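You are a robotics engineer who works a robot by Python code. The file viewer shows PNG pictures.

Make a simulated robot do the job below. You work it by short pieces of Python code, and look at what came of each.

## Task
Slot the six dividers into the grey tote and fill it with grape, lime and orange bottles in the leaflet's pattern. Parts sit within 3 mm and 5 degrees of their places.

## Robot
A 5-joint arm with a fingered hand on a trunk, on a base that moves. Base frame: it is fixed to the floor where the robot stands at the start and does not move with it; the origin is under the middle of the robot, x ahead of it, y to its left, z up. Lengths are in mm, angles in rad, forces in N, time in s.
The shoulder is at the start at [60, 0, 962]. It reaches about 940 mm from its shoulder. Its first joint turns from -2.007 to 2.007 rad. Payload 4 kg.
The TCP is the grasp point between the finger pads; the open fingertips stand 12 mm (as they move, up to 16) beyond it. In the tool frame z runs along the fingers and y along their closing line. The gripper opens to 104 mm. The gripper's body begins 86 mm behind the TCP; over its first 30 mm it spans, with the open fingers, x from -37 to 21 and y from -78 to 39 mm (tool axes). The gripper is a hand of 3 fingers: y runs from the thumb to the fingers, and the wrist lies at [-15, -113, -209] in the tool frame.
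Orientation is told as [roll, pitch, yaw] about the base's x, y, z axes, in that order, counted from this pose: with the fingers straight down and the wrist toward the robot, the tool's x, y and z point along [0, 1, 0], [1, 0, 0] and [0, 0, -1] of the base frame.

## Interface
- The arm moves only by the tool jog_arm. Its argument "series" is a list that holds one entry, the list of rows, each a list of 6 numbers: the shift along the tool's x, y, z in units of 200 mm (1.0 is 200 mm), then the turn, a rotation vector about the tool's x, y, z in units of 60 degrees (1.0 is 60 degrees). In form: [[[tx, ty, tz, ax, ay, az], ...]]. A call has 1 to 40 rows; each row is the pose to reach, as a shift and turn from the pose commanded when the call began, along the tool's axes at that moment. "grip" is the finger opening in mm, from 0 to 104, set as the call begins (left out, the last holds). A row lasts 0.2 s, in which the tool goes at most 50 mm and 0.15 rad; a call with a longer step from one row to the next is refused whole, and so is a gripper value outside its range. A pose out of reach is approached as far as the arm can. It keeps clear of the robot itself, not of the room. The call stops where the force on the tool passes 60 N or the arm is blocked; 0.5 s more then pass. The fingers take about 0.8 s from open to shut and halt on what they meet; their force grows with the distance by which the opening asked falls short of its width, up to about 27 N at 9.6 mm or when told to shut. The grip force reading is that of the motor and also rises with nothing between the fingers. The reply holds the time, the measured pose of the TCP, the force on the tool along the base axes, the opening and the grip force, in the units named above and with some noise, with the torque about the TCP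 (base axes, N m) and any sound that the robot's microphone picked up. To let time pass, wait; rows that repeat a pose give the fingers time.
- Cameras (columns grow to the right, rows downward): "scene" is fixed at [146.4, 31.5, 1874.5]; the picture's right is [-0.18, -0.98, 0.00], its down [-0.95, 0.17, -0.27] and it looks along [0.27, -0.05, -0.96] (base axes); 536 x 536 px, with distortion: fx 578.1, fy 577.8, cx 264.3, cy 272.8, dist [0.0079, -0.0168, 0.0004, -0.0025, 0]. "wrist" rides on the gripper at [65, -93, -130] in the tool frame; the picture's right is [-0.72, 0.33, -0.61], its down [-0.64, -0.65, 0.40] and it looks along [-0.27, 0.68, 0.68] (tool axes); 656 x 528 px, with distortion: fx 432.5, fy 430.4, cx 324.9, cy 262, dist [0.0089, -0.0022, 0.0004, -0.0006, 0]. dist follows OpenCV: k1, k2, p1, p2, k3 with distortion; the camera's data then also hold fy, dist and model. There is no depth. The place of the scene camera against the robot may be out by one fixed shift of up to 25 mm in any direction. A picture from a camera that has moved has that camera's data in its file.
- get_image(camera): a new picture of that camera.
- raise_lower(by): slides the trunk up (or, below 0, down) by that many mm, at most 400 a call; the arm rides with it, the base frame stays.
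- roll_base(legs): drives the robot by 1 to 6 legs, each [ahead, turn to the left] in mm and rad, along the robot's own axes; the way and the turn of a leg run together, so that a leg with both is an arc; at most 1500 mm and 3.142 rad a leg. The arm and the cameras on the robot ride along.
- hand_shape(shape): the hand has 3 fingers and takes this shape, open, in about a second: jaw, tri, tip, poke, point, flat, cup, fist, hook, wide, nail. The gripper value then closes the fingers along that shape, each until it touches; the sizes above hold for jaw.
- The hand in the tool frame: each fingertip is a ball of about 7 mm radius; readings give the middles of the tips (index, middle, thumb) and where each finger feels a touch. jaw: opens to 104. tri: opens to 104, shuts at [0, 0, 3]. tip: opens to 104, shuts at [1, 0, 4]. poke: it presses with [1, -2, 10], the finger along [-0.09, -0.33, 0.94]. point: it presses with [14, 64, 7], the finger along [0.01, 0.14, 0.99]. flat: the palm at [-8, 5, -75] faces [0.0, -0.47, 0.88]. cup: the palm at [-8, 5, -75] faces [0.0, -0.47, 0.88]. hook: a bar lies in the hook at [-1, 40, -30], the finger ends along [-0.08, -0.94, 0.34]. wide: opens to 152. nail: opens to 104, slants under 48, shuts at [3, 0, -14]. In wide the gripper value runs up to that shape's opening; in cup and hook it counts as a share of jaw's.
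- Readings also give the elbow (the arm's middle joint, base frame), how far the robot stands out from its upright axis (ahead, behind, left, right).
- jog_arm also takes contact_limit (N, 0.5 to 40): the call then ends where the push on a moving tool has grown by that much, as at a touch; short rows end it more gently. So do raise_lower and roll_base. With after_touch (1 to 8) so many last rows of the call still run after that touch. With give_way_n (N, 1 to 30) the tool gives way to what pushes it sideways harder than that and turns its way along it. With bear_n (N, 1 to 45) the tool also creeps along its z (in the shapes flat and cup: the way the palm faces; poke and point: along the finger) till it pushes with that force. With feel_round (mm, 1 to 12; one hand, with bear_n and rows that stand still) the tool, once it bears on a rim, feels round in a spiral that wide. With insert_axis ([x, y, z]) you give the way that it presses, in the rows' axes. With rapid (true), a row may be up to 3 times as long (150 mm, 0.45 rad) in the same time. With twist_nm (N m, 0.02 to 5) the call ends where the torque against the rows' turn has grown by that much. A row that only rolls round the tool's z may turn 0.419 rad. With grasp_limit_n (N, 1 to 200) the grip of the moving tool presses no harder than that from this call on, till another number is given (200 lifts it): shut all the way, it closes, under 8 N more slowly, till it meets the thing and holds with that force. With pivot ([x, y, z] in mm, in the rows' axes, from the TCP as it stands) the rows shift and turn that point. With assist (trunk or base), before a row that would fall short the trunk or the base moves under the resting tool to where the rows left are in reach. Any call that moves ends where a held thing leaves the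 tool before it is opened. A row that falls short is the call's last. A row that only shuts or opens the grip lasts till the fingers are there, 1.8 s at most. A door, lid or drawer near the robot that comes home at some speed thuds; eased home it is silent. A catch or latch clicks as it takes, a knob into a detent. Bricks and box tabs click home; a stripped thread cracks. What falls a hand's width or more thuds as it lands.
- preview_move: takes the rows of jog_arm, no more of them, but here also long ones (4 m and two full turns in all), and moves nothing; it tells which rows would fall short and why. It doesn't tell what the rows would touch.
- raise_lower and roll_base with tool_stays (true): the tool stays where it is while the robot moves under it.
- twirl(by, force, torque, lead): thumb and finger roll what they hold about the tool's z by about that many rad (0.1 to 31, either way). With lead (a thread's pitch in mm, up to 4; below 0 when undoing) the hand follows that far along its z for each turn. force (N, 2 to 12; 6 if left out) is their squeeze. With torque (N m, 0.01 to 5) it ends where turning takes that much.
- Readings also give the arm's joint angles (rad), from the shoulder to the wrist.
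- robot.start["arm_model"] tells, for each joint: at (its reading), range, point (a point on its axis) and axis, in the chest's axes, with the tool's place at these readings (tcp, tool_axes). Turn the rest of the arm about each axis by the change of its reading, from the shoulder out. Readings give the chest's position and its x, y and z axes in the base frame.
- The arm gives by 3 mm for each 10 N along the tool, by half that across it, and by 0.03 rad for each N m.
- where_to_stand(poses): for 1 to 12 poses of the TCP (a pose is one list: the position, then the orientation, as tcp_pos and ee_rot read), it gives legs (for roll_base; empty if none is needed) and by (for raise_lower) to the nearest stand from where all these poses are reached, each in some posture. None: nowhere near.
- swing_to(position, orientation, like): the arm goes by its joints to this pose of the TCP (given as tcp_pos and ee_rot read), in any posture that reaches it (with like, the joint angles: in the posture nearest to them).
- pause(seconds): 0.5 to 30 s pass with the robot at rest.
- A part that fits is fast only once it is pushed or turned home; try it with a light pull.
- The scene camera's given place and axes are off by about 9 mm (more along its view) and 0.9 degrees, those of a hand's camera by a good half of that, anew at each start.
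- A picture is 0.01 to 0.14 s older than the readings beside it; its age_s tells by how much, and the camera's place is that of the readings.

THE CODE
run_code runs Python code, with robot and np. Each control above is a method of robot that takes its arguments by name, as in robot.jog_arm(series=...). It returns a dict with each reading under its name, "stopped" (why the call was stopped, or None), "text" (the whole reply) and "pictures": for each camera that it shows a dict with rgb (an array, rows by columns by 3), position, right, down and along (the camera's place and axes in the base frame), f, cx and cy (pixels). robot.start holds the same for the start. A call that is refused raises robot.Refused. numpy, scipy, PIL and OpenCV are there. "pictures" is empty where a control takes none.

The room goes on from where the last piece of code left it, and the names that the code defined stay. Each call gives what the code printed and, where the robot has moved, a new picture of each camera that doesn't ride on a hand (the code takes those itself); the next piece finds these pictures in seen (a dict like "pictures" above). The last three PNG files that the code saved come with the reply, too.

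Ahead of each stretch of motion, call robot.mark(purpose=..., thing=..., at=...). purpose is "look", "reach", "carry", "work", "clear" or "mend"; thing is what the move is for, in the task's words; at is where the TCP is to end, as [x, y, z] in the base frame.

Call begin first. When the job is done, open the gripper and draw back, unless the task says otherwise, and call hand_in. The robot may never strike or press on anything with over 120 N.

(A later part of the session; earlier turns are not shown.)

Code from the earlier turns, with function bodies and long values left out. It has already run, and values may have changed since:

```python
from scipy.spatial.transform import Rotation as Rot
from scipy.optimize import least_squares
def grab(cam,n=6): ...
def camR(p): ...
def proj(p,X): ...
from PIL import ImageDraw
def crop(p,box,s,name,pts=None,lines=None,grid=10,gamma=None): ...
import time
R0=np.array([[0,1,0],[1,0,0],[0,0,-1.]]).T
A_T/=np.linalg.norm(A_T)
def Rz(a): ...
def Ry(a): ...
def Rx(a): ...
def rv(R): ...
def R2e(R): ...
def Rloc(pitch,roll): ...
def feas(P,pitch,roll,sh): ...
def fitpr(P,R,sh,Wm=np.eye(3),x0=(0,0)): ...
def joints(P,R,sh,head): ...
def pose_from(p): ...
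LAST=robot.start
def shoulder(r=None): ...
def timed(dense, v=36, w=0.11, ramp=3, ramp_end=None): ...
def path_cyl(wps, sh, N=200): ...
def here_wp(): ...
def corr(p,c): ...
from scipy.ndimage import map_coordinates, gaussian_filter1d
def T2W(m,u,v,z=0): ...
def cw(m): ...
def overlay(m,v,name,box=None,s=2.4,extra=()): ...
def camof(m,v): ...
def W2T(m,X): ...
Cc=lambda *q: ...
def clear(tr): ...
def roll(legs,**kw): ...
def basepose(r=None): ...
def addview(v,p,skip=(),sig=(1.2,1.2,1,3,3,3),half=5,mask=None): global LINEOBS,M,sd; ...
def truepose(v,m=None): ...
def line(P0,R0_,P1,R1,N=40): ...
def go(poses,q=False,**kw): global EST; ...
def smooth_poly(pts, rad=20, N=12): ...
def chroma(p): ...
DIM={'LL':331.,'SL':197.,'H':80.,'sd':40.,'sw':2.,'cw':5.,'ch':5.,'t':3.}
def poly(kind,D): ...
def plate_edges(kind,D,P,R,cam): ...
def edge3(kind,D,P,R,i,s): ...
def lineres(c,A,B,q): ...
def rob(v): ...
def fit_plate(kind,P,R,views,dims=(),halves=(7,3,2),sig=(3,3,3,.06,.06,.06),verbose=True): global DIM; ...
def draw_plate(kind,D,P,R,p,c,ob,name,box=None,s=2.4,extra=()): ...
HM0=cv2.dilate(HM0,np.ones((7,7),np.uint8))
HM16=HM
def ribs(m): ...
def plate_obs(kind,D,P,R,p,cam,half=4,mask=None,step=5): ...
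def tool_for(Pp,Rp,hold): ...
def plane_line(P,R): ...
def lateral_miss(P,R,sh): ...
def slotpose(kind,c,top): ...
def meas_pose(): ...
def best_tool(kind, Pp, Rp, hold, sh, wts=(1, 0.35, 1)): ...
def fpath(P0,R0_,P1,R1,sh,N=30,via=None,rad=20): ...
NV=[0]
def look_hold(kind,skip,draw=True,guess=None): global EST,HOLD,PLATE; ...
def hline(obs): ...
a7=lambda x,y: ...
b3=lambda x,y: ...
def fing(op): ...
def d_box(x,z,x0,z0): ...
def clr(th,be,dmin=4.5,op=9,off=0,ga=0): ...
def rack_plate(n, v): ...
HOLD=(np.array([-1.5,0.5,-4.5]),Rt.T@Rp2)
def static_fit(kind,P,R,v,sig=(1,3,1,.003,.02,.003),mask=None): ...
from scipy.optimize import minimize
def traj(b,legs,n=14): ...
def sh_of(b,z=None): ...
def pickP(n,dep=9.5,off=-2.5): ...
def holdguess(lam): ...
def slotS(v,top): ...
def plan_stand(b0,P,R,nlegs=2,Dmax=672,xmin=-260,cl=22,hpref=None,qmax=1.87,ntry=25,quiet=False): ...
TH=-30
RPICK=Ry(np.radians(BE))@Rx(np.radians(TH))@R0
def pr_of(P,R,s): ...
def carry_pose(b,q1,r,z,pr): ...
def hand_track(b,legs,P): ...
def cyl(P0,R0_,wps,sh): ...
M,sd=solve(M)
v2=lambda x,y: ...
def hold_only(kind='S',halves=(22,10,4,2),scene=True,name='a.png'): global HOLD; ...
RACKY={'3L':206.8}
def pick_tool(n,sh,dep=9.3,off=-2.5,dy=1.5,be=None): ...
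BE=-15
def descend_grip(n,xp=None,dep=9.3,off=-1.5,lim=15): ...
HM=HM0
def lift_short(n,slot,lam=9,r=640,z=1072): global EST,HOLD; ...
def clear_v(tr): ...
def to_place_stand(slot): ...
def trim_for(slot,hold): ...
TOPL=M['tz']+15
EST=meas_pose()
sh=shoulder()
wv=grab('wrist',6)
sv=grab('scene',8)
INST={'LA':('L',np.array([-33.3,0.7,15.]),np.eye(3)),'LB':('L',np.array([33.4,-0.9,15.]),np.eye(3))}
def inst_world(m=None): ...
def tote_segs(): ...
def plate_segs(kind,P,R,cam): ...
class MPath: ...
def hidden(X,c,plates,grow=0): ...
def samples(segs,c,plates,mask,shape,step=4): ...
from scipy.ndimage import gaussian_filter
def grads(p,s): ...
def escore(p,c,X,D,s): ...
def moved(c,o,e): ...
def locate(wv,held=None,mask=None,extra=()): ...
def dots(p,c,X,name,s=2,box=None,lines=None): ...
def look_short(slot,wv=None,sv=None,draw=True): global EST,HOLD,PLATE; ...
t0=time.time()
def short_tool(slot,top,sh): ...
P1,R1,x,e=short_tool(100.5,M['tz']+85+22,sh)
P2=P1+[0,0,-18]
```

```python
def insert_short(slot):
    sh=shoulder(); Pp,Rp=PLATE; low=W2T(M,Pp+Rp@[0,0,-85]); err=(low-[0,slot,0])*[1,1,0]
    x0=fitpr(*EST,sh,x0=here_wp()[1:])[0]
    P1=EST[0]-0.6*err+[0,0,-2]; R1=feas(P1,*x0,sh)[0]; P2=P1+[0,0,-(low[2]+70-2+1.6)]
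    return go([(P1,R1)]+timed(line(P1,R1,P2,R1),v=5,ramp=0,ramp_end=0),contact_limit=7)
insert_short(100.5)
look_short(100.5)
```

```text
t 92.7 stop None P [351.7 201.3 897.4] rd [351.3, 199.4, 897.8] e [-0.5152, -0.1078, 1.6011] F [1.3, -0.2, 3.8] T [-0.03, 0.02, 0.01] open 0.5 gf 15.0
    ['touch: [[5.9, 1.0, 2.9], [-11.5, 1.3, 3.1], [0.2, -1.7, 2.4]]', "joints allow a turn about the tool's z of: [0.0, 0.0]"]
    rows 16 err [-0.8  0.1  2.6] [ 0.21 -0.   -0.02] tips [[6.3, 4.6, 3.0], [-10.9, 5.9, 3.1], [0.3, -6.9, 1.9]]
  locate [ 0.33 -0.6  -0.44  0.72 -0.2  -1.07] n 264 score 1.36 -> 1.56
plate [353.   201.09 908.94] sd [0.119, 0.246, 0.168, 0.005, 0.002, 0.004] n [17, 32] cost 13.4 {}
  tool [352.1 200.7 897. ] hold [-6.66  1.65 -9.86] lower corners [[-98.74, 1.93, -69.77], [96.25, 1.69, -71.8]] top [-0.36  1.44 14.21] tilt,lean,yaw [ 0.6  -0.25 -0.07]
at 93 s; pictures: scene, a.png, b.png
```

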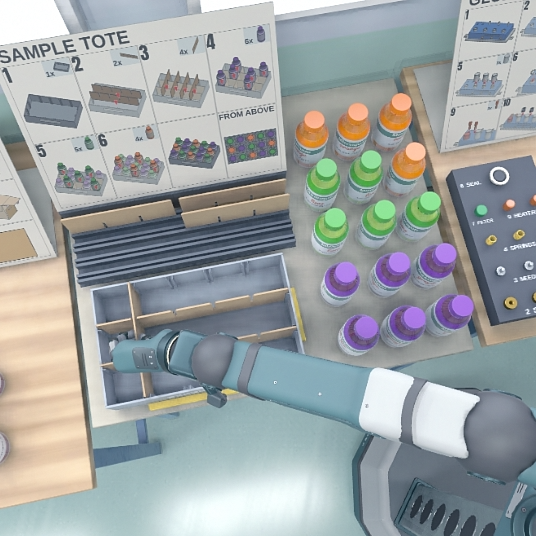

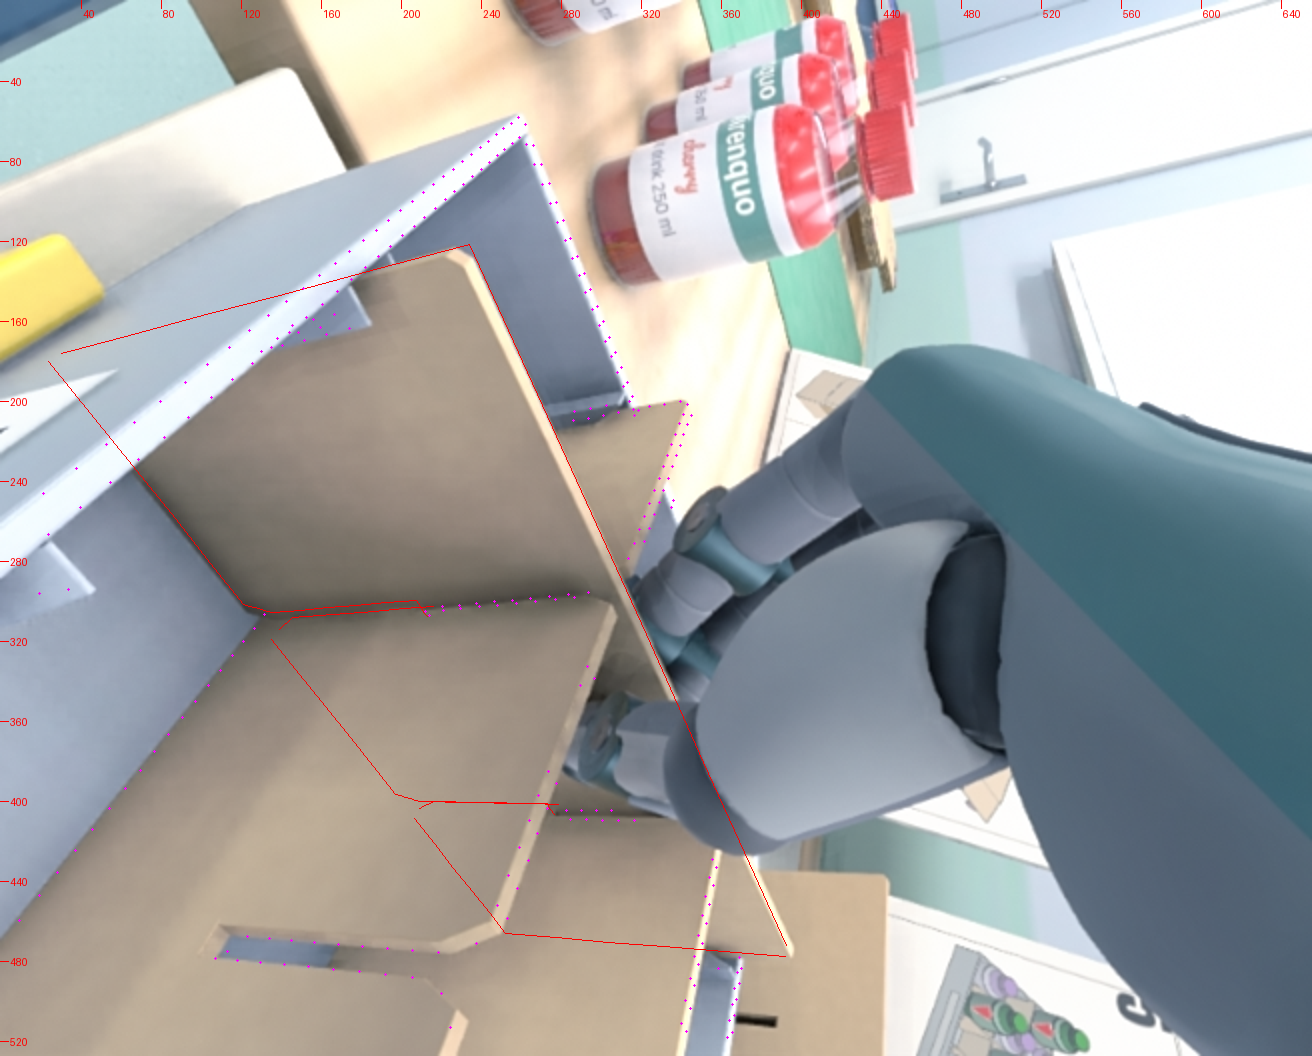

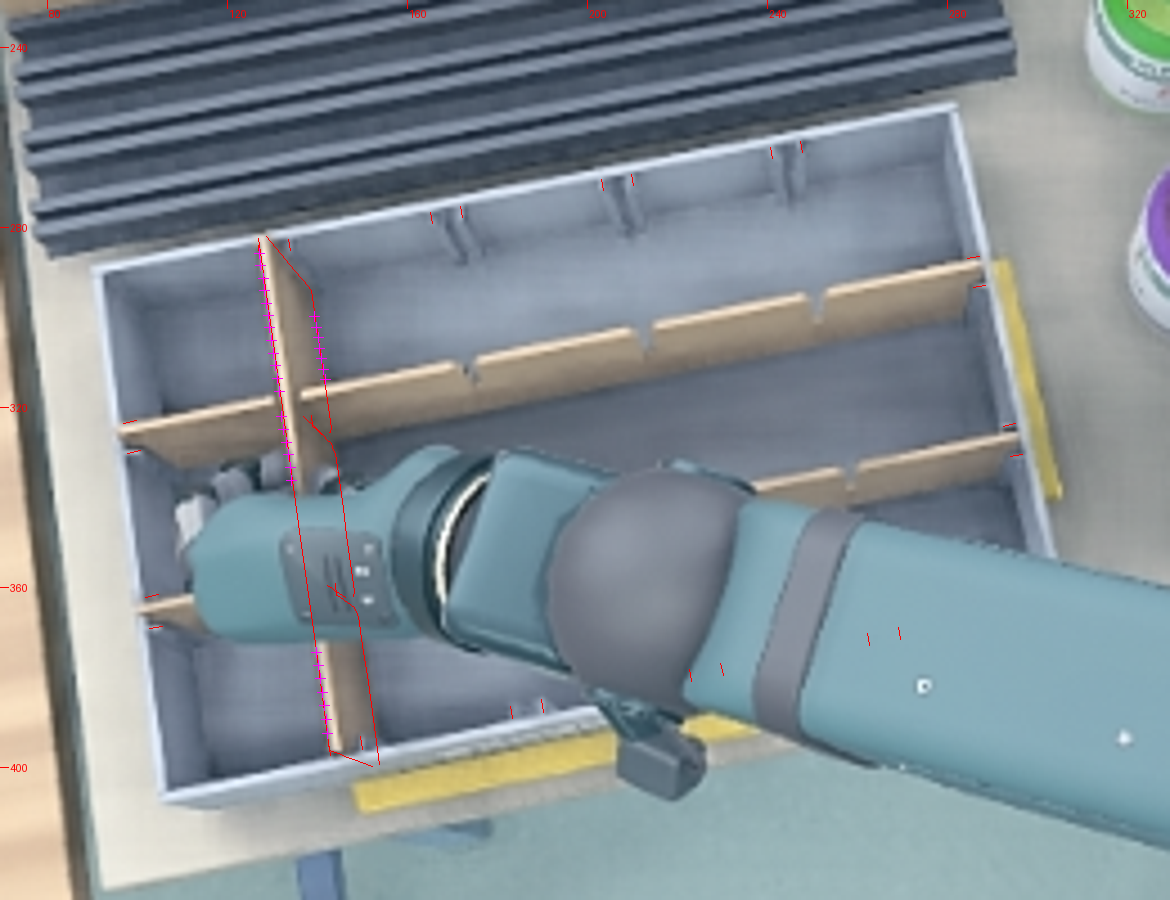

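```python
INST['SA']=('S',np.array([-0.2,101.2,15.]),Rz(np.pi/2))
HOLD_SET=(np.array([-6.2,0.6,-9.8]),(Rx(np.radians(TH))@R0).T@Rot.from_rotvec(np.radians([-0.5,5.85,-1.8])).as_matrix())
def back_to_pick(n,be):
    global EST,BE,RPICK
    BE=be; RPICK=Ry(np.radians(BE))@Rx(np.radians(TH))@R0; b=basepose(); sh=shoulder(); Pk=pickP(n,off=-1)
    o=None
    for kw in(dict(nlegs=2,Dmax=678,cl=26),dict(nlegs=2,Dmax=686,cl=22),dict(nlegs=3,Dmax=686,cl=22)):
        o=o or plan_stand(b,Pk,RPICK,hpref=np.radians(-98),xmin=-275,ntry=12,**kw)
    legs,e=o; prP=pr_of(Pk,RPICK,sh_of(e)); PC,RC=carry_pose(b,-1.55,610,1025,prP)
    print(PC.round(),hand_track(b,legs,PC)[:,:2].tolist())
    robot.mark(purpose='clear',thing='short divider',at=PC.round().tolist())
    x0=fitpr(*EST,sh,x0=here_wp()[1:])[0]; P0=EST[0]; P1=P0+[0,0,30]
    d=line(P0,EST[1],P1,feas(P1,*x0,sh)[0],10)+path_cyl([(P1,*x0),(P1*.7+PC*.3+[0,0,45],*(x0*.7+prP*.3)),(PC,*prP)],sh)[1:]
    ps=[EST]+timed(d,v=34,w=.11,ramp=3)
    go(ps,grip=10)
    robot.mark(purpose='reach',thing='short divider',at=Pk.round().tolist())
    roll(legs); print('planned',e); EST=meas_pose(); print('miss',lateral_miss(Pk,RPICK,shoulder()))
def hover_pick(n,skip):
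    global EST,HM
    sh=shoulder(); PG,RG,xg=pick_tool(n,sh,off=-.5); PH=np.array([PG[0],PG[1],M['pz']+22]); print(np.degrees(R2e(RG)),joints(PG,RG,sh,basepose()[2]))
    u=EST[0]-PH; u[2]=0; u/=np.linalg.norm(u)
    go(timed(cyl(*EST,[(PH+u*45+[0,0,38],xg),(PH,xg)],sh),v=38,ramp=2,ramp_end=4))
    HM=HM16; NV[0]+=1; v='wk%d'%NV[0]; addview(v,grab('wrist',5),skip=skip,half=5); EST=truepose(v); print('true',EST[0].round(1),'aim',PH.round(1)); overlay(M,v,'a.png',s=1.8); HM=HM0
    return PH
back_to_pick('3R',-15)
```

```text
legs [(-340, -48.7), (-645, -10.8)] end [-181.  457.] -100.5 clear 26.0 xmin -238.0 D 674 q1 -1.27 q6 0.015 cost 1.69
[ 360.  -76. 1025.] [[360.0, -76.0], [378.0, -120.0], [386.0, -167.0], [384.0, -215.0], [372.0, -261.0], [371.0, -129.0], [376.0, 3.0], [387.0, 136.0], [404.0, 267.0]]
t 96.3 stop None P [ 357.5  -75.8 1025.2] rd [357.0, -77.5, 1024.6] e [-0.5225, -0.2589, 1.3208] F [-0.7, -0.6, -0.2] T [0.0, 0.04, 0.02] open 11.1 gf 0.0
    ["joints allow a turn about the tool's z of: [0.0, 0.0]"]
    rows 14 err [-2.4 -0.4 -0.1] [-0.15  0.09  0.11] tips [[6.8, 12.4, 4.7], [-11.2, 11.5, 3.9], [0.6, -13.6, 2.7]]
t 102.3 stop None P [ 404.6  284.1 1025.4] rd [402.3, 282.2, 1024.0] e [-0.5225, -0.2583, 0.2759] F [-0.8, -0.2, 0.0] T [0.01, 0.0, 0.0] open 11.1 gf 0.0
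   base [-177.2, 474.6, -1.76] [-174.0, 478.3, -1.754] [286.0, 286.0, 646.0, 326.0] shoulder [-188.5  415.7 1161.5]
planned [-180.88  456.63   -1.75]
miss 17.518140715687764
at 102 s; pictures: scene
```

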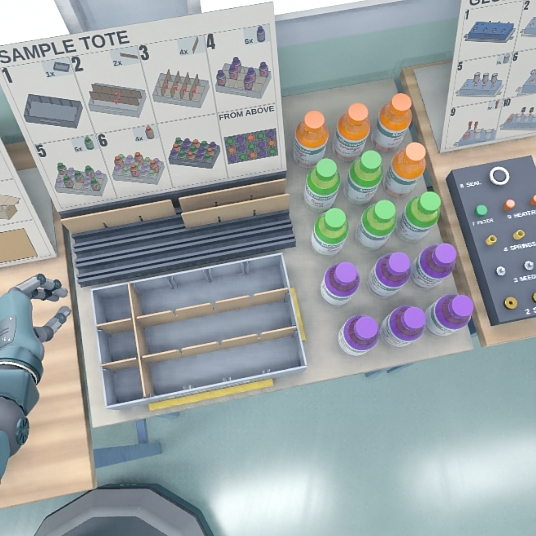

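```python
def pick_tool(n,sh,dep=9.3,off=-2.5,dy=1.5,be=None):
    P=np.array([M[n+'x']+off,RACKY.get(n,M[n+'y']-.7)+dy,M['pz']-dep]); R=Rz(.012)@Ry(np.radians(BE if be is None else be))@Rx(np.radians(TH))@R0
    x,e=fitpr(P,R,sh,np.diag([.6,1,1]),x0=(-.45,-.55)); return P,feas(P,*x,sh)[0],x
PH=hover_pick('3R',('L1','L2','3L'))
```

```text
[-31.53 -14.69   0.13] {'D': 680, 'q1': np.float64(-1.257), 'q2': np.float64(1.39), 'q4': np.float64(0.673), 'q6': np.float64(0.038), 'off': np.float64(0.0), 'elbow': array([ 110.,  251., 1186.]), 'wrist': array([ 399.,   92., 1051.])}
t 105.3 stop None P [556.9  -2.5 931.9] rd [556.4, -4.3, 931.9] e [-0.5508, -0.2557, 0.0] F [-0.8, -0.4, 0.1] T [-0.01, 0.01, -0.01] open 11.1 gf 0.0
    ["joints allow a turn about the tool's z of: [0.0, 0.0]"]
    rows 13 err [0.4 0.6 1.1] [-0.03 -0.06 -0.16] tips [[6.8, 12.4, 4.7], [-11.2, 11.5, 3.9], [0.6, -13.6, 2.7]]
cost 176.6
cost 176.9
wk6 [-0.89, 0.01, 0.74, -0.46, -1.95, 0.26] {'3R': 29, '4L': 4, '4R': 23}
true [556.   -2.5 932.6] aim [556.3  -4.  930.8]
at 105 s; pictures: scene, a.png
```

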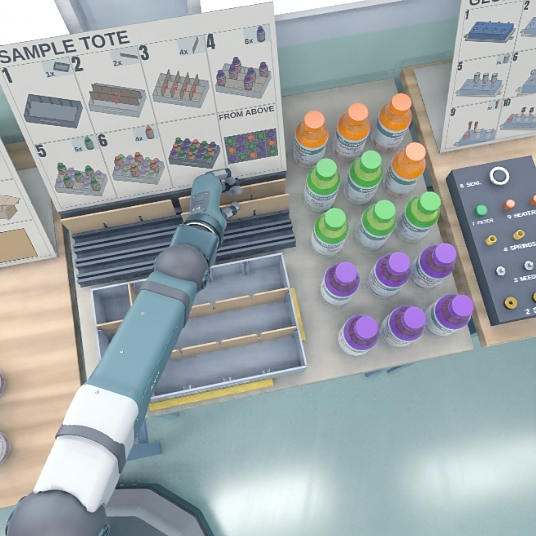

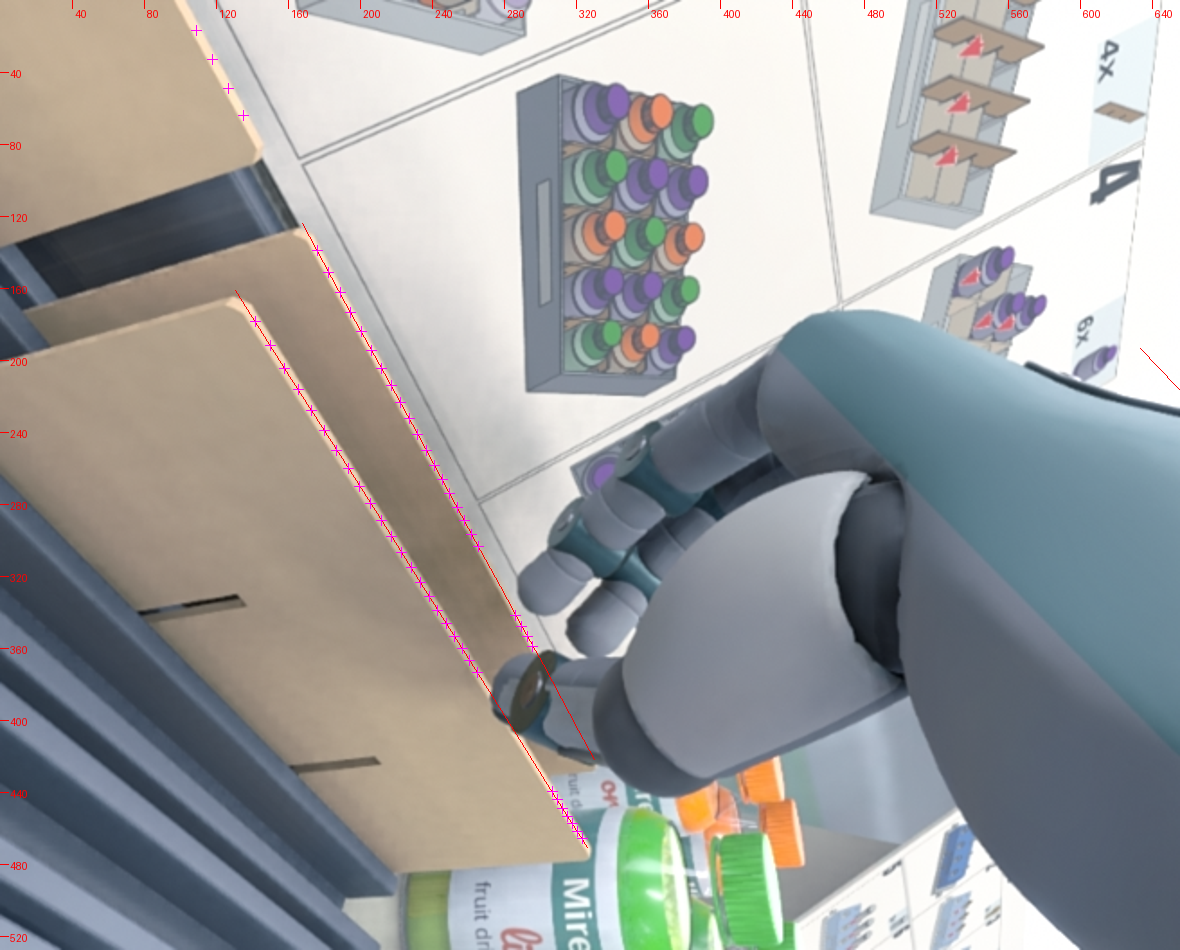

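```python
def lift_short(n,slot,r=630,z=1070,q1=-1.52):
    global EST,HOLD
    b=basepose(); sh=shoulder(); P0,R0_=EST
    Rn=HOLD_SET[1].T
    HOLD=(Rn.T@(np.array([P0[0]+.5,RACKY.get(n,M[n+'y']-.7),M['pz']+1])-P0),Rn.T)
    a=Rn@A_T; Rl=Rz(-np.arctan2(a[1],a[0]))@Rn
    pr=least_squares(lambda x:rv(Rloc(*x)@Rl.T),(-.3,-.6)).x
    PC,RC=carry_pose(b,q1,r,z,pr)
    robot.mark(purpose='carry',thing='short divider',at=slotS(slot,900)[0].round().tolist())
    x0=fitpr(P0,R0_,sh,x0=here_wp()[1:])[0]
    P1=np.array([M[n+'x']-.7,P0[1],P0[2]+29]); R1=feas(P1,*x0,sh)[0]
    r=go(timed(fpath(P0,R0_,P1,R1,sh,via=[[P1[0],P0[1],P0[2]+8]],rad=3),v=5,ramp=0,ramp_end=0),contact_limit=5)
    if r['stopped']: return False
    d2=path_cyl([(EST[0],*x0),(P0+[-42,12,95],*(x0*.7+pr*.3)),(PC,*pr)],sh)
    return not go(timed(d2,v=32,w=.1,ramp=2,ramp_end=3))['stopped']
def touches(r=None):
    t=[l for l in (r or LAST)['text'].split('\n') if l.startswith('touch')]
    return 0 if not t else t[0].count('[')-1
if descend_grip('3R',dep=9.8,off=-.7) and touches()==3:
    EST=meas_pose()
    if lift_short('3R',33.5): wv,sv=hold_only(halves=(12,6,3,2))
```

```text
t 107.2 stop None P [556.6  -4.4 897.6] rd [556.5, -7.4, 897.4] e [-0.5518, -0.256, 0.001] F [0.5, 0.3, -0.6] T [-0.03, 0.01, 0.03] open 11.1 gf 0.0
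    ["joints allow a turn about the tool's z of: [0.0, 0.0]"]
    rows 8 err [ 0.5 -1.4 -1.5] [ 0.05 -0.05 -0.11] tips [[6.8, 12.4, 4.7], [-11.2, 11.5, 3.9], [0.6, -13.6, 2.7]]
t 108.1 stop None P [556.6  -4.5 897.9] rd [556.5, -7.5, 897.7] e [-0.5524, -0.2557, 0.0015] F [-0.7, -0.1, -0.2] T [-0.04, 0.03, 0.0] open 0.4 gf 14.9
    ['mean force: [-0.09, -0.17, -0.01]', 'touch: [[5.7, 0.2, 3.1], [-11.7, 2.6, 3.2], [0.6, -2.7, 3.9]]', "joints allow a turn about the tool's z of: [0.0, 0.0]"]
[[5.9, 3.3, 2.9], [-11.5, 6.7, 3.5], [-0.6, -8.5, 2.6]]
t 110.5 stop None P [556.1  -7.1 925.6] rd [555.8, -5.7, 925.1] e [-0.5546, -0.2566, -0.0009] F [0.0, 0.8, 0.2] T [0.0, -0.01, 0.0] open 0.9 gf 14.6
    ['touch: [[6.9, 0.7, 2.8], [-11.0, 0.9, 3.0], [0.1, -1.6, 2.9]]', "joints allow a turn about the tool's z of: [0.0, 0.0]"]
    rows 6 err [-0.1 -0.4 -1.4] [-0.04 -0.04 -0.08] tips [[5.7, 4.9, 3.9], [-10.4, 6.9, 4.1], [-0.4, -7.3, 1.9]]
t 113.8 stop None P [ 420.3  257.1 1070.2] rd [420.7, 256.0, 1068.4] e [-0.5215, -0.0949, 0.2969] F [0.4, -0.7, 0.5] T [0.02, 0.01, 0.01] open 0.3 gf 14.6
    ['touch: [[6.3, 1.4, 3.6], [-11.0, 0.7, 3.3], [0.4, -1.4, 3.2]]', "joints allow a turn about the tool's z of: [0.0, 0.0]"]
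    rows 14 err [-1.1  0.1 -0.7] [-0.38  0.32  0.24] tips [[5.7, 4.9, 3.9], [-11.2, 5.0, 3.1], [-0.4, -7.3, 1.9]]
plate [ 419.3   256.93 1083.29] sd [0.214, 0.047, 0.123, 0.001, 0.002, 0.001] n [82] cost 17.5 {}
hold [ -6.47   0.24 -11.47] rot vs tool (tilt,lean,yaw) [ 1.64  6.5  -3.74]
at 114 s; pictures: scene, a.png
```

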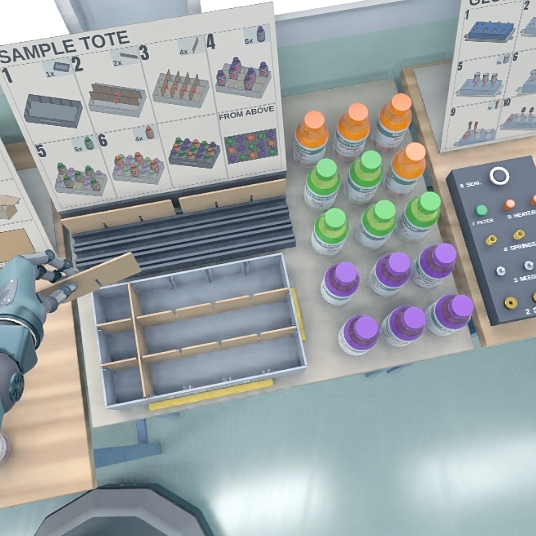

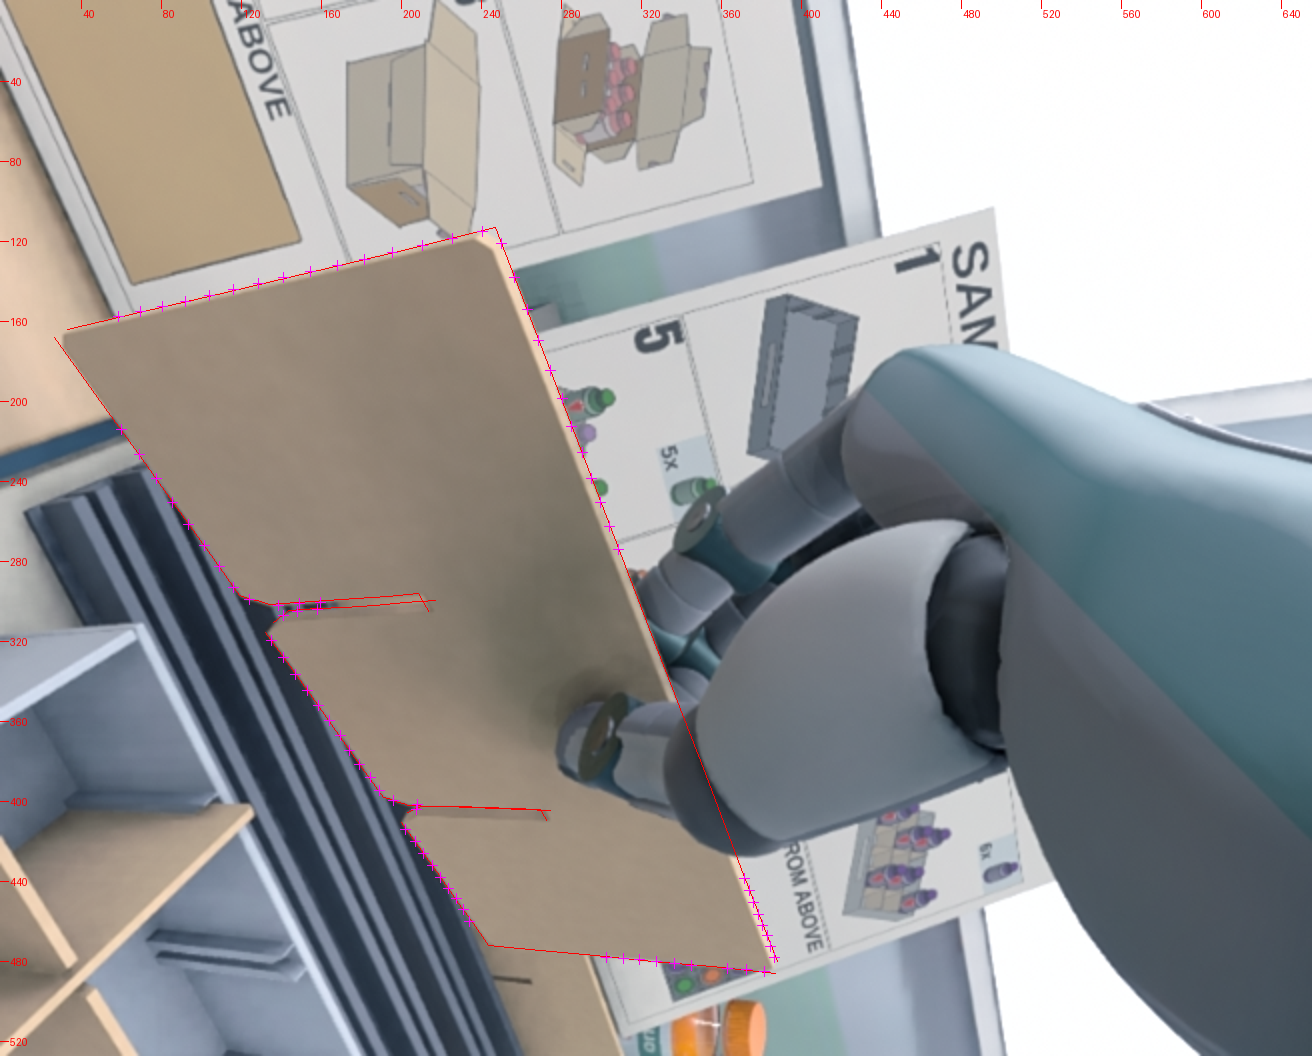

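```python
NOM=Rx(np.radians(TH))@R0
def hold_rot(h): return np.degrees(rv(NOM@h[1]))
def with_rot(h,d): return h[0],NOM.T@Rot.from_rotvec(np.radians(d)).as_matrix()
def az_of(h):
    a=tool_for(*slotS(0,950),h)[1]@A_T; return np.degrees(np.arctan2(a[1],a[0]))
def to_place_stand(slot,frac=.6):
    global EST
    d=hold_rot(HOLD); dy=(-1.9-d[2])*frac; hs=with_rot(HOLD,d+[.8*dy,(5.85-d[1])*frac,dy]); print('az now',az_of(HOLD).round(1),'expected',az_of(hs).round(1))
    b=basepose(); Pd,Rd=tool_for(*slotS(slot,M['tz']+60),hs)
    o=plan_stand(b,Pd,Rd,2,cl=36,xmin=-275,Dmax=665,qmax=1.83,ntry=10) or plan_stand(b,Pd,Rd,2,cl=25,xmin=-285,Dmax=672,qmax=1.85,ntry=12)
    legs,e=o; print(hand_track(b,legs,EST[0])[:,:2].tolist())
    roll([(d_/1.013,t) for d_,t in legs]); print('planned',e); EST=meas_pose()
    hold_only(halves=(8,4,2)); print('trim',trim_for(slot,HOLD))
to_place_stand(33.5)
```

```text
az now 61.9 expected 60.1
  legs [(680, 20.3), (276, 35.7)] end [ -60. -443.] -44.8 clear 25.0 xmin -211.0 D 558 q1 -1.83 q6 -0.172 cost 1.35
[[421.0, 257.0], [414.0, 142.0], [417.0, 28.0], [429.0, -86.0], [452.0, -198.0], [461.0, -167.0], [464.0, -134.0], [463.0, -101.0], [456.0, -69.0]]
t 119.8 stop None P [ 454.4  -49.9 1072.4] rd [453.1, -52.3, 1069.3] e [-0.5201, -0.0943, 1.2881] F [0.3, -0.1, 0.3] T [-0.01, -0.03, 0.01] open 0.2 gf 14.8
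    ['touch: [[6.3, 1.3, 2.4], [-11.3, 0.9, 3.1], [-0.5, -1.7, 3.1]]']
   base [-59.3, -431.4, -0.7695] [-55.9, -432.4, -0.769] [286.0, 286.0, 669.0, 326.0] shoulder [ -16.2 -473.1 1161.7]
planned [ -59.52 -442.66   -0.78]
plate [ 454.17  -50.99 1085.83] sd [0.12, 0.196, 0.13, 0.002, 0.001, 0.001] n [84] cost 17.0 {}
hold [ -6.78   0.2  -11.61] rot vs tool (tilt,lean,yaw) [ 1.6   6.57 -3.25]
trim (np.float64(24.080043586726106), array([ -42.  , -448.15,   -0.77]))
at 120 s; pictures: scene, a.png
```

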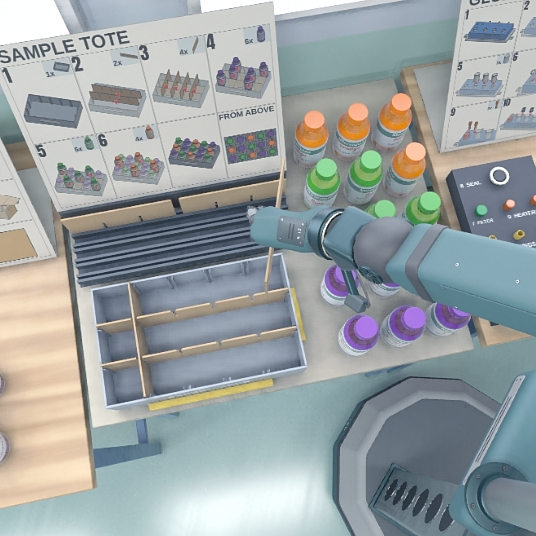

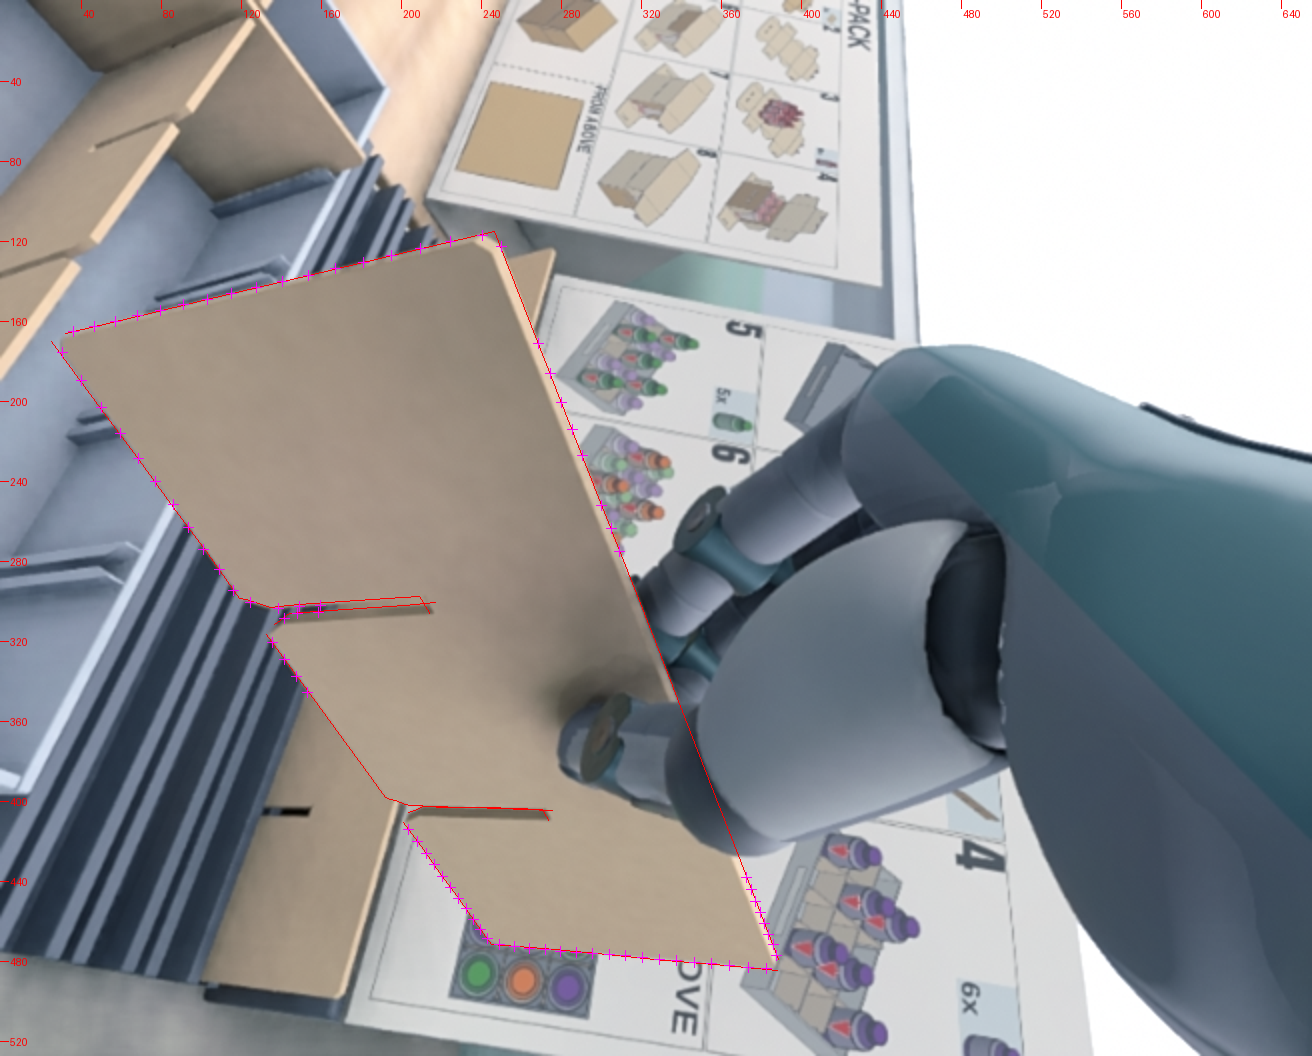

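```python
def swing_over(slot,gap=9):
    sh=shoulder(); P1,R1,x,e=short_tool(slot,TOPL+85+gap,sh); print(P1,'resid tilt,lean,yaw',e,joints(P1,R1,sh,basepose()[2]))
    x0=here_wp()[1:]; mid=np.r_[(EST[0][:2]*.3+P1[:2]*.7),max(P1[2]+55,EST[0][2]-15)]
    go(timed(cyl(*EST,[(mid,(x*.7+np.array(x0)*.3)),(P1,x)],sh),v=32,w=.1,ramp=3,ramp_end=4))
    look_short(slot)
swing_over(33.5)
```

```text
[353.02 135.67 990.31] resid tilt,lean,yaw [-0.57  1.34 -0.79] {'D': 549, 'q1': np.float64(-1.813), 'q2': np.float64(0.774), 'q4': np.float64(1.545), 'q6': np.float64(-0.082), 'off': np.float64(0.0), 'elbow': array([ 117., -245., 1378.]), 'wrist': array([ 260.,    2., 1164.])}
t 122.5 stop None P [353.2 135.  990.8] rd [352.4, 135.7, 990.7] e [-0.562, -0.0892, 1.6187] F [-0.2, -0.3, 0.5] T [0.0, -0.01, 0.0] open 0.2 gf 15.2
    ['touch: [[6.1, 1.7, 3.5], [-10.7, 1.2, 3.0], [-0.8, -2.0, 2.4]]', "joints allow a turn about the tool's z of: [0.0, 0.0]"]
    rows 12 err [-0.2 -0.3  0.4] [0.04 0.18 0.04] tips [[5.7, 4.9, 3.9], [-11.2, 5.0, 3.1], [-1.2, -6.1, 1.7]]
  locate [ 0.36 -0.4  -0.37  0.92  1.39 -0.06] n 311 score 1.64 -> 1.7
plate [ 353.48  134.7  1003.39] sd [0.076, 0.15, 0.094, 0.001, 0.001, 0.001] n [49, 47] cost 29.7 {}
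  tool [353.6 134.6 990.4] hold [ -6.82   1.26 -10.98] lower corners [[-96.12, 1.15, 22.17], [98.83, -2.06, 25.24]] top [  0.06   2.05 108.66] tilt,lean,yaw [-0.89  1.69 -0.95]
at 123 s; pictures: scene, a.png, b.png
```

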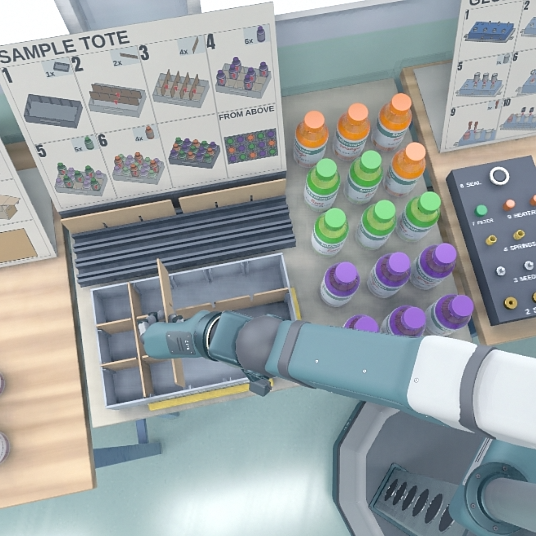

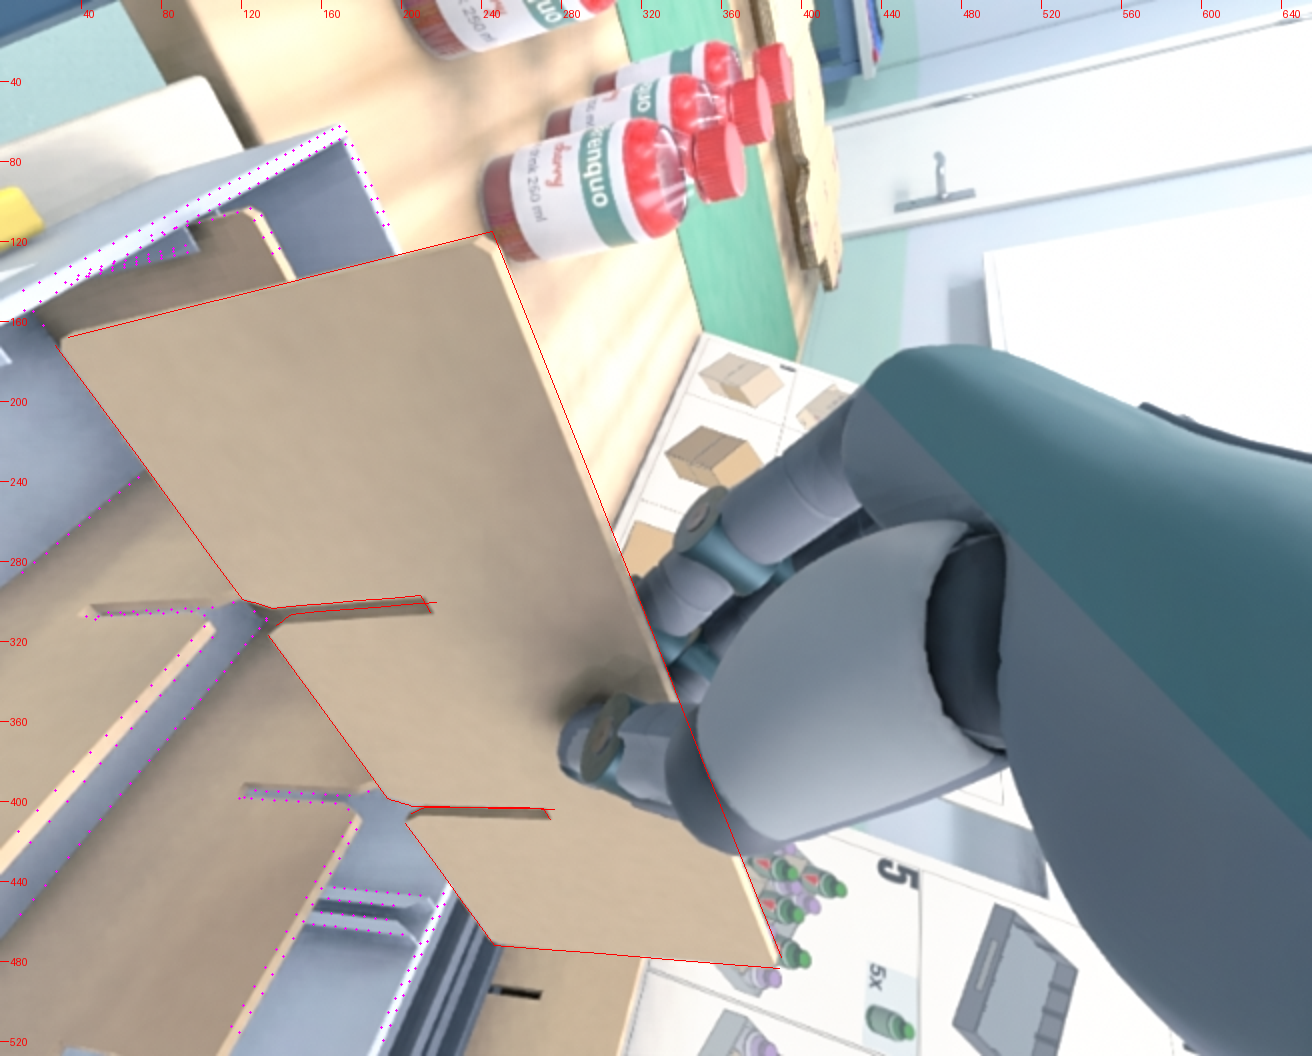

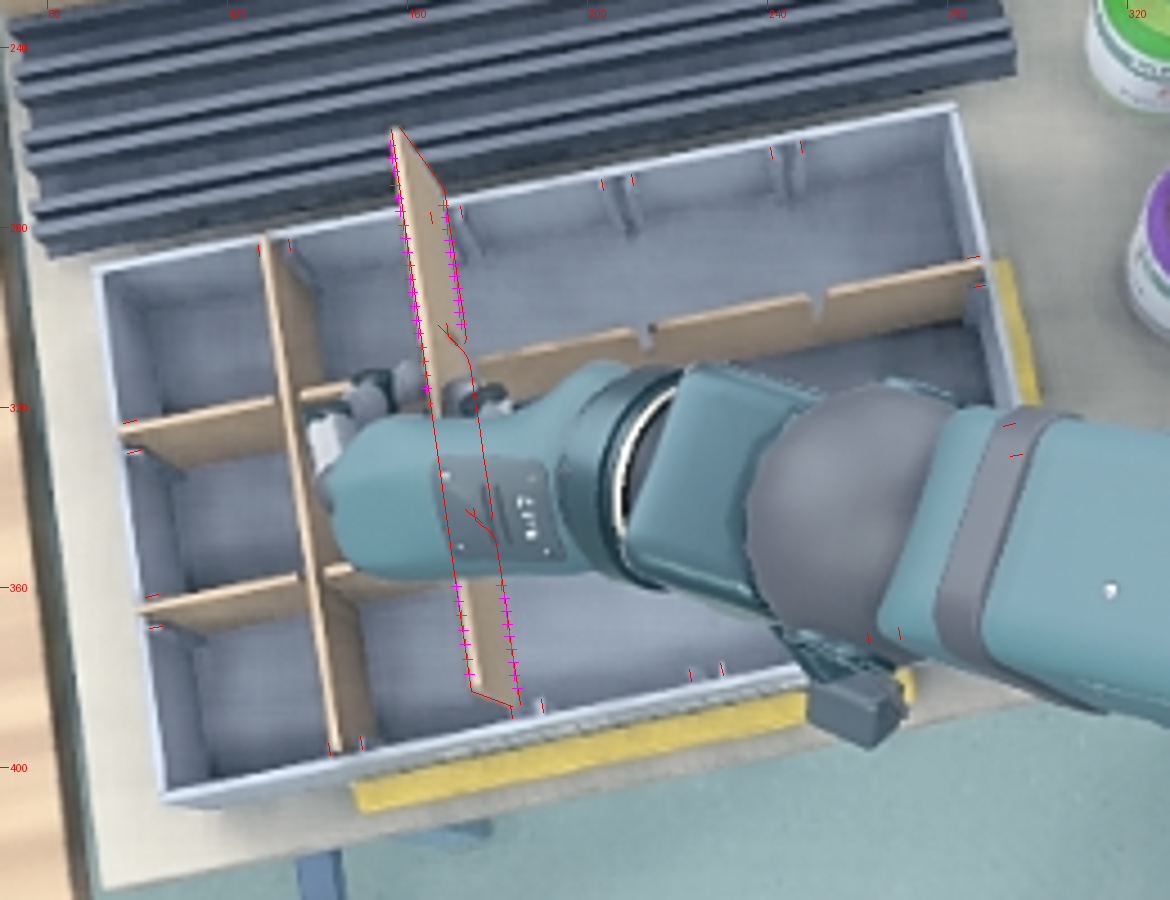

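```python
def insert_short(slot,y0=0.3):
    sh=shoulder(); Pp,Rp=PLATE; low=W2T(M,Pp+Rp@[0,0,-85]); top=W2T(M,Pp)
    el=(low-[0,slot+y0,0])*[1,1,0]; et=(top-[0,slot+y0,0])*[1,1,0]; x0=fitpr(*EST,sh,x0=here_wp()[1:])[0]; P0=EST[0]; h=low[2]
    W=[P0,P0-el*.9+[0,0,-min(5,h/3)],P0-el*.9+[0,0,-h-8],P0-(el+et)*.45+[0,0,-h-42],P0-et*.9+[0,0,-h-71.6]]
    d=[(p,feas(p,*x0,sh)[0]) for a,b in zip(W,W[1:]) for p in np.linspace(a,b,10,endpoint=False)]+[(W[-1],feas(W[-1],*x0,sh)[0])]
    return go(timed(d,v=5,ramp=1,ramp_end=0),contact_limit=7)
insert_short(33.5)
wv=grab('wrist',3); c,EST,X=locate(wv,'S'); print(EST[0],W2T(M,EST[0]+EST[1]@HOLD[0])); dots(wv,c,X,'a.png')
```

```text
t 126.9 stop None P [355.3 135.4 898.6] rd [353.4, 132.7, 897.0] e [-0.5638, -0.0908, 1.6156] F [-0.4, -0.3, 3.4] T [-0.02, 0.0, 0.02] open 0.0 gf 14.5
    ['touch: [[5.9, 0.9, 2.8], [-11.5, 2.0, 3.2], [-1.1, -2.1, 3.1]]', "joints allow a turn about the tool's z of: [0.0, 0.0]"]
    rows 20 err [0.9 1.  2.7] [ 0.14 -0.    0.02] tips [[5.7, 4.9, 3.9], [-11.2, 5.0, 3.1], [-1.2, -6.1, 1.7]]
  locate [-1.84 -1.33 -1.85  2.19 -0.87  0.71] n 407 score 0.6 -> 1.71
[353.5  134.1  896.79] [-0.04 35.   15.05]
at 127 s; pictures: scene, a.png
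```

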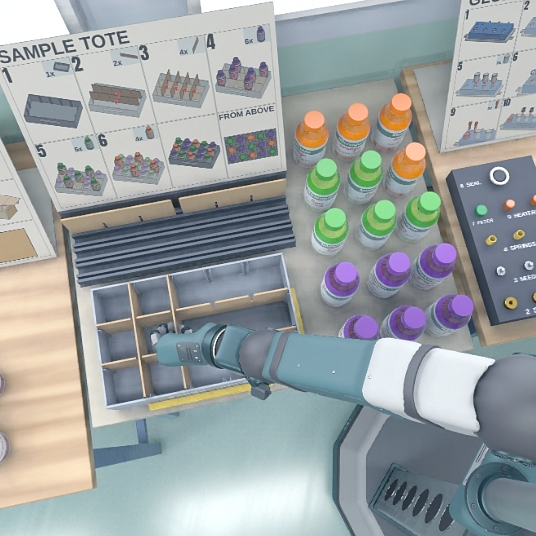

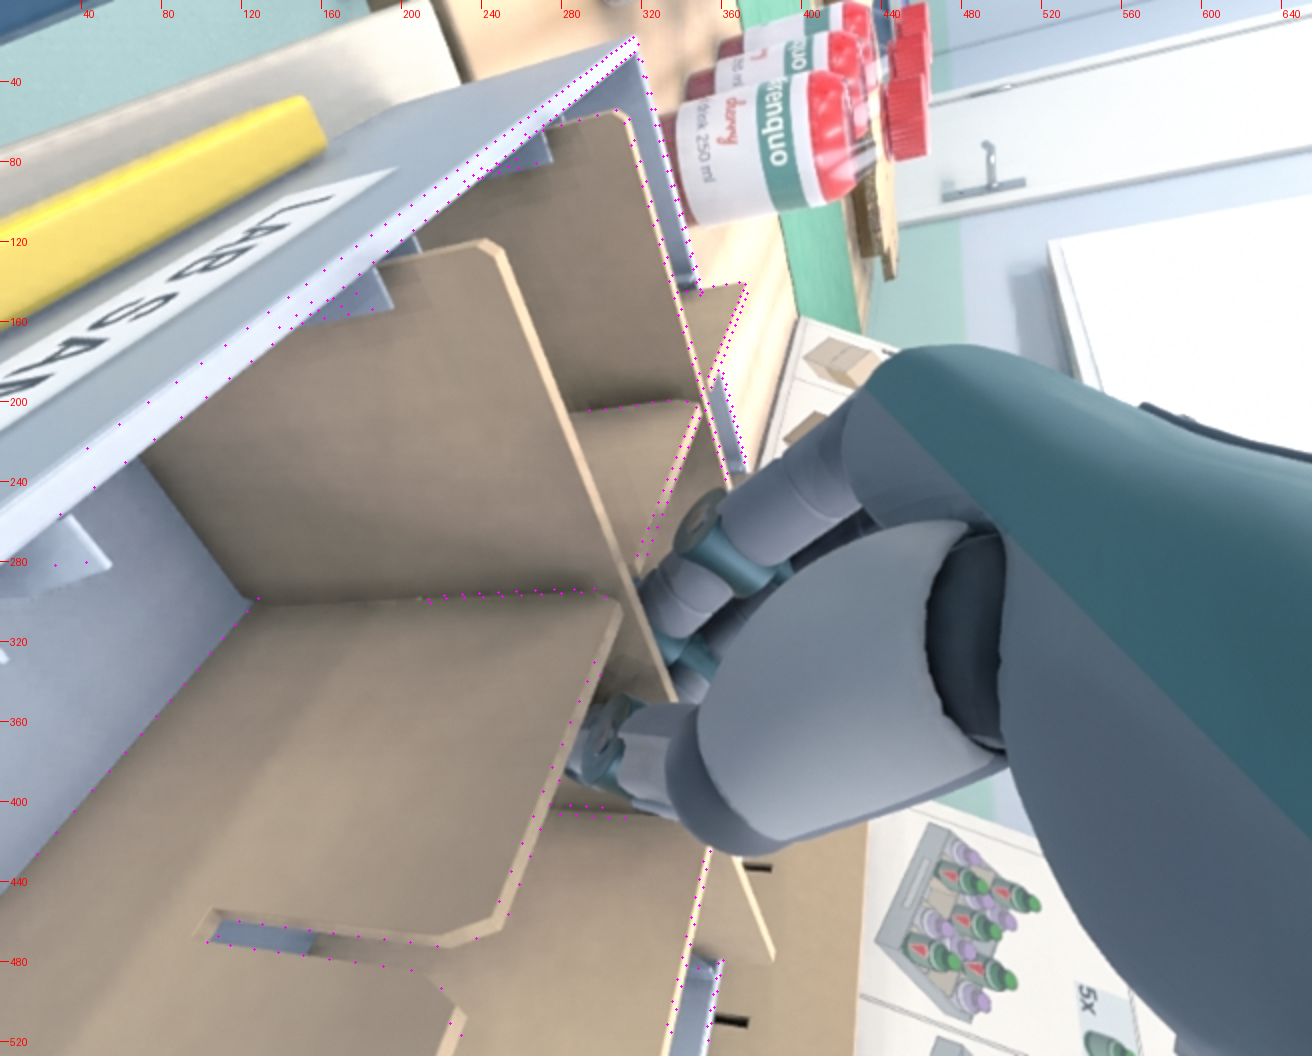

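```python
INST['SB']=('S',np.array([0,34.3,15.]),Rz(np.pi/2))
_roll=roll
def roll(legs,scale=None,**kw):
    return _roll(legs,**kw)
import inspect
def back_to_pick(n,be):
    global EST,BE,RPICK
    BE=be; RPICK=Rz(.015)@Ry(np.radians(BE))@Rx(np.radians(TH))@R0; b=basepose(); sh=shoulder(); Pk=pickP(n,off=-1)
    o=None
    for kw in(dict(nlegs=2,Dmax=676,cl=26),dict(nlegs=2,Dmax=684,cl=22),dict(nlegs=3,Dmax=684,cl=22)):
        o=o or plan_stand(b,Pk,RPICK,hpref=np.radians(-98),xmin=-275,ntry=12,**kw)
    legs,e=o; prP=pr_of(Pk,RPICK,sh_of(e)); PC,RC=carry_pose(b,-1.6,600,1025,prP)
    print(PC.round(),hand_track(b,legs,PC)[:,:2].tolist())
    robot.mark(purpose='clear',thing='short divider',at=PC.round().tolist())
    x0=fitpr(*EST,sh,x0=here_wp()[1:])[0]; P0=EST[0]; P1=P0+[0,0,30]
    d=line(P0,EST[1],P1,feas(P1,*x0,sh)[0],10)+path_cyl([(P1,*x0),(P1*.75+PC*.25+[0,0,50],*(x0*.7+prP*.3)),(PC,*prP)],sh)[1:]
    ps=[EST]+timed(d,v=34,w=.11,ramp=3)
    go(ps,grip=10)
    robot.mark(purpose='reach',thing='short divider',at=Pk.round().tolist())
    roll([(d_/1.008,t) for d_,t in legs]); print('planned',e); EST=meas_pose(); print('miss',lateral_miss(Pk,RPICK,shoulder()))
back_to_pick('4L',-17)
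```

```text
legs [(-403, -44.5), (-716, -15.1)] end [-141.  638.] -103.7 clear 24.0 xmin -218.0 D 653 q1 -1.351 q6 -0.13 cost 1.71
[ 393.  -35. 1025.] [[393.0, -35.0], [396.0, -53.0], [395.0, -72.0], [391.0, -89.0], [384.0, -106.0], [381.0, 33.0], [389.0, 173.0], [405.0, 311.0], [430.0, 448.0]]
t 130.3 stop None P [ 393.   -34.8 1024.8] rd [392.6, -37.0, 1024.1] e [-0.5287, -0.2926, 1.3098] F [0.1, -0.7, -0.3] T [-0.01, -0.02, 0.02] open 11.4 gf 0.1
    ["joints allow a turn about the tool's z of: [0.0, 0.0]"]
    rows 12 err [-0.1 -0.9 -0.6] [-0.21 -0.13  0.22] tips [[6.9, 12.3, 3.3], [-10.7, 12.1, 4.0], [-0.2, -12.3, 3.0]]
t 136.4 stop None P [ 432.2  441.1 1024. ] rd [430.2, 442.3, 1023.8] e [-0.5261, -0.2919, 0.2562] F [0.0, 0.0, -0.3] T [-0.01, -0.03, 0.02] open 11.4 gf 0.0
   base [-133.7, 636.4, -1.8203] [-134.6, 637.4, -1.821] [286.0, 286.0, 634.0, 326.0] shoulder [-148.5  578.3 1161.1]
planned [-141.09  638.     -1.81]
miss 1.7093831827747294
at 136 s; pictures: scene
```

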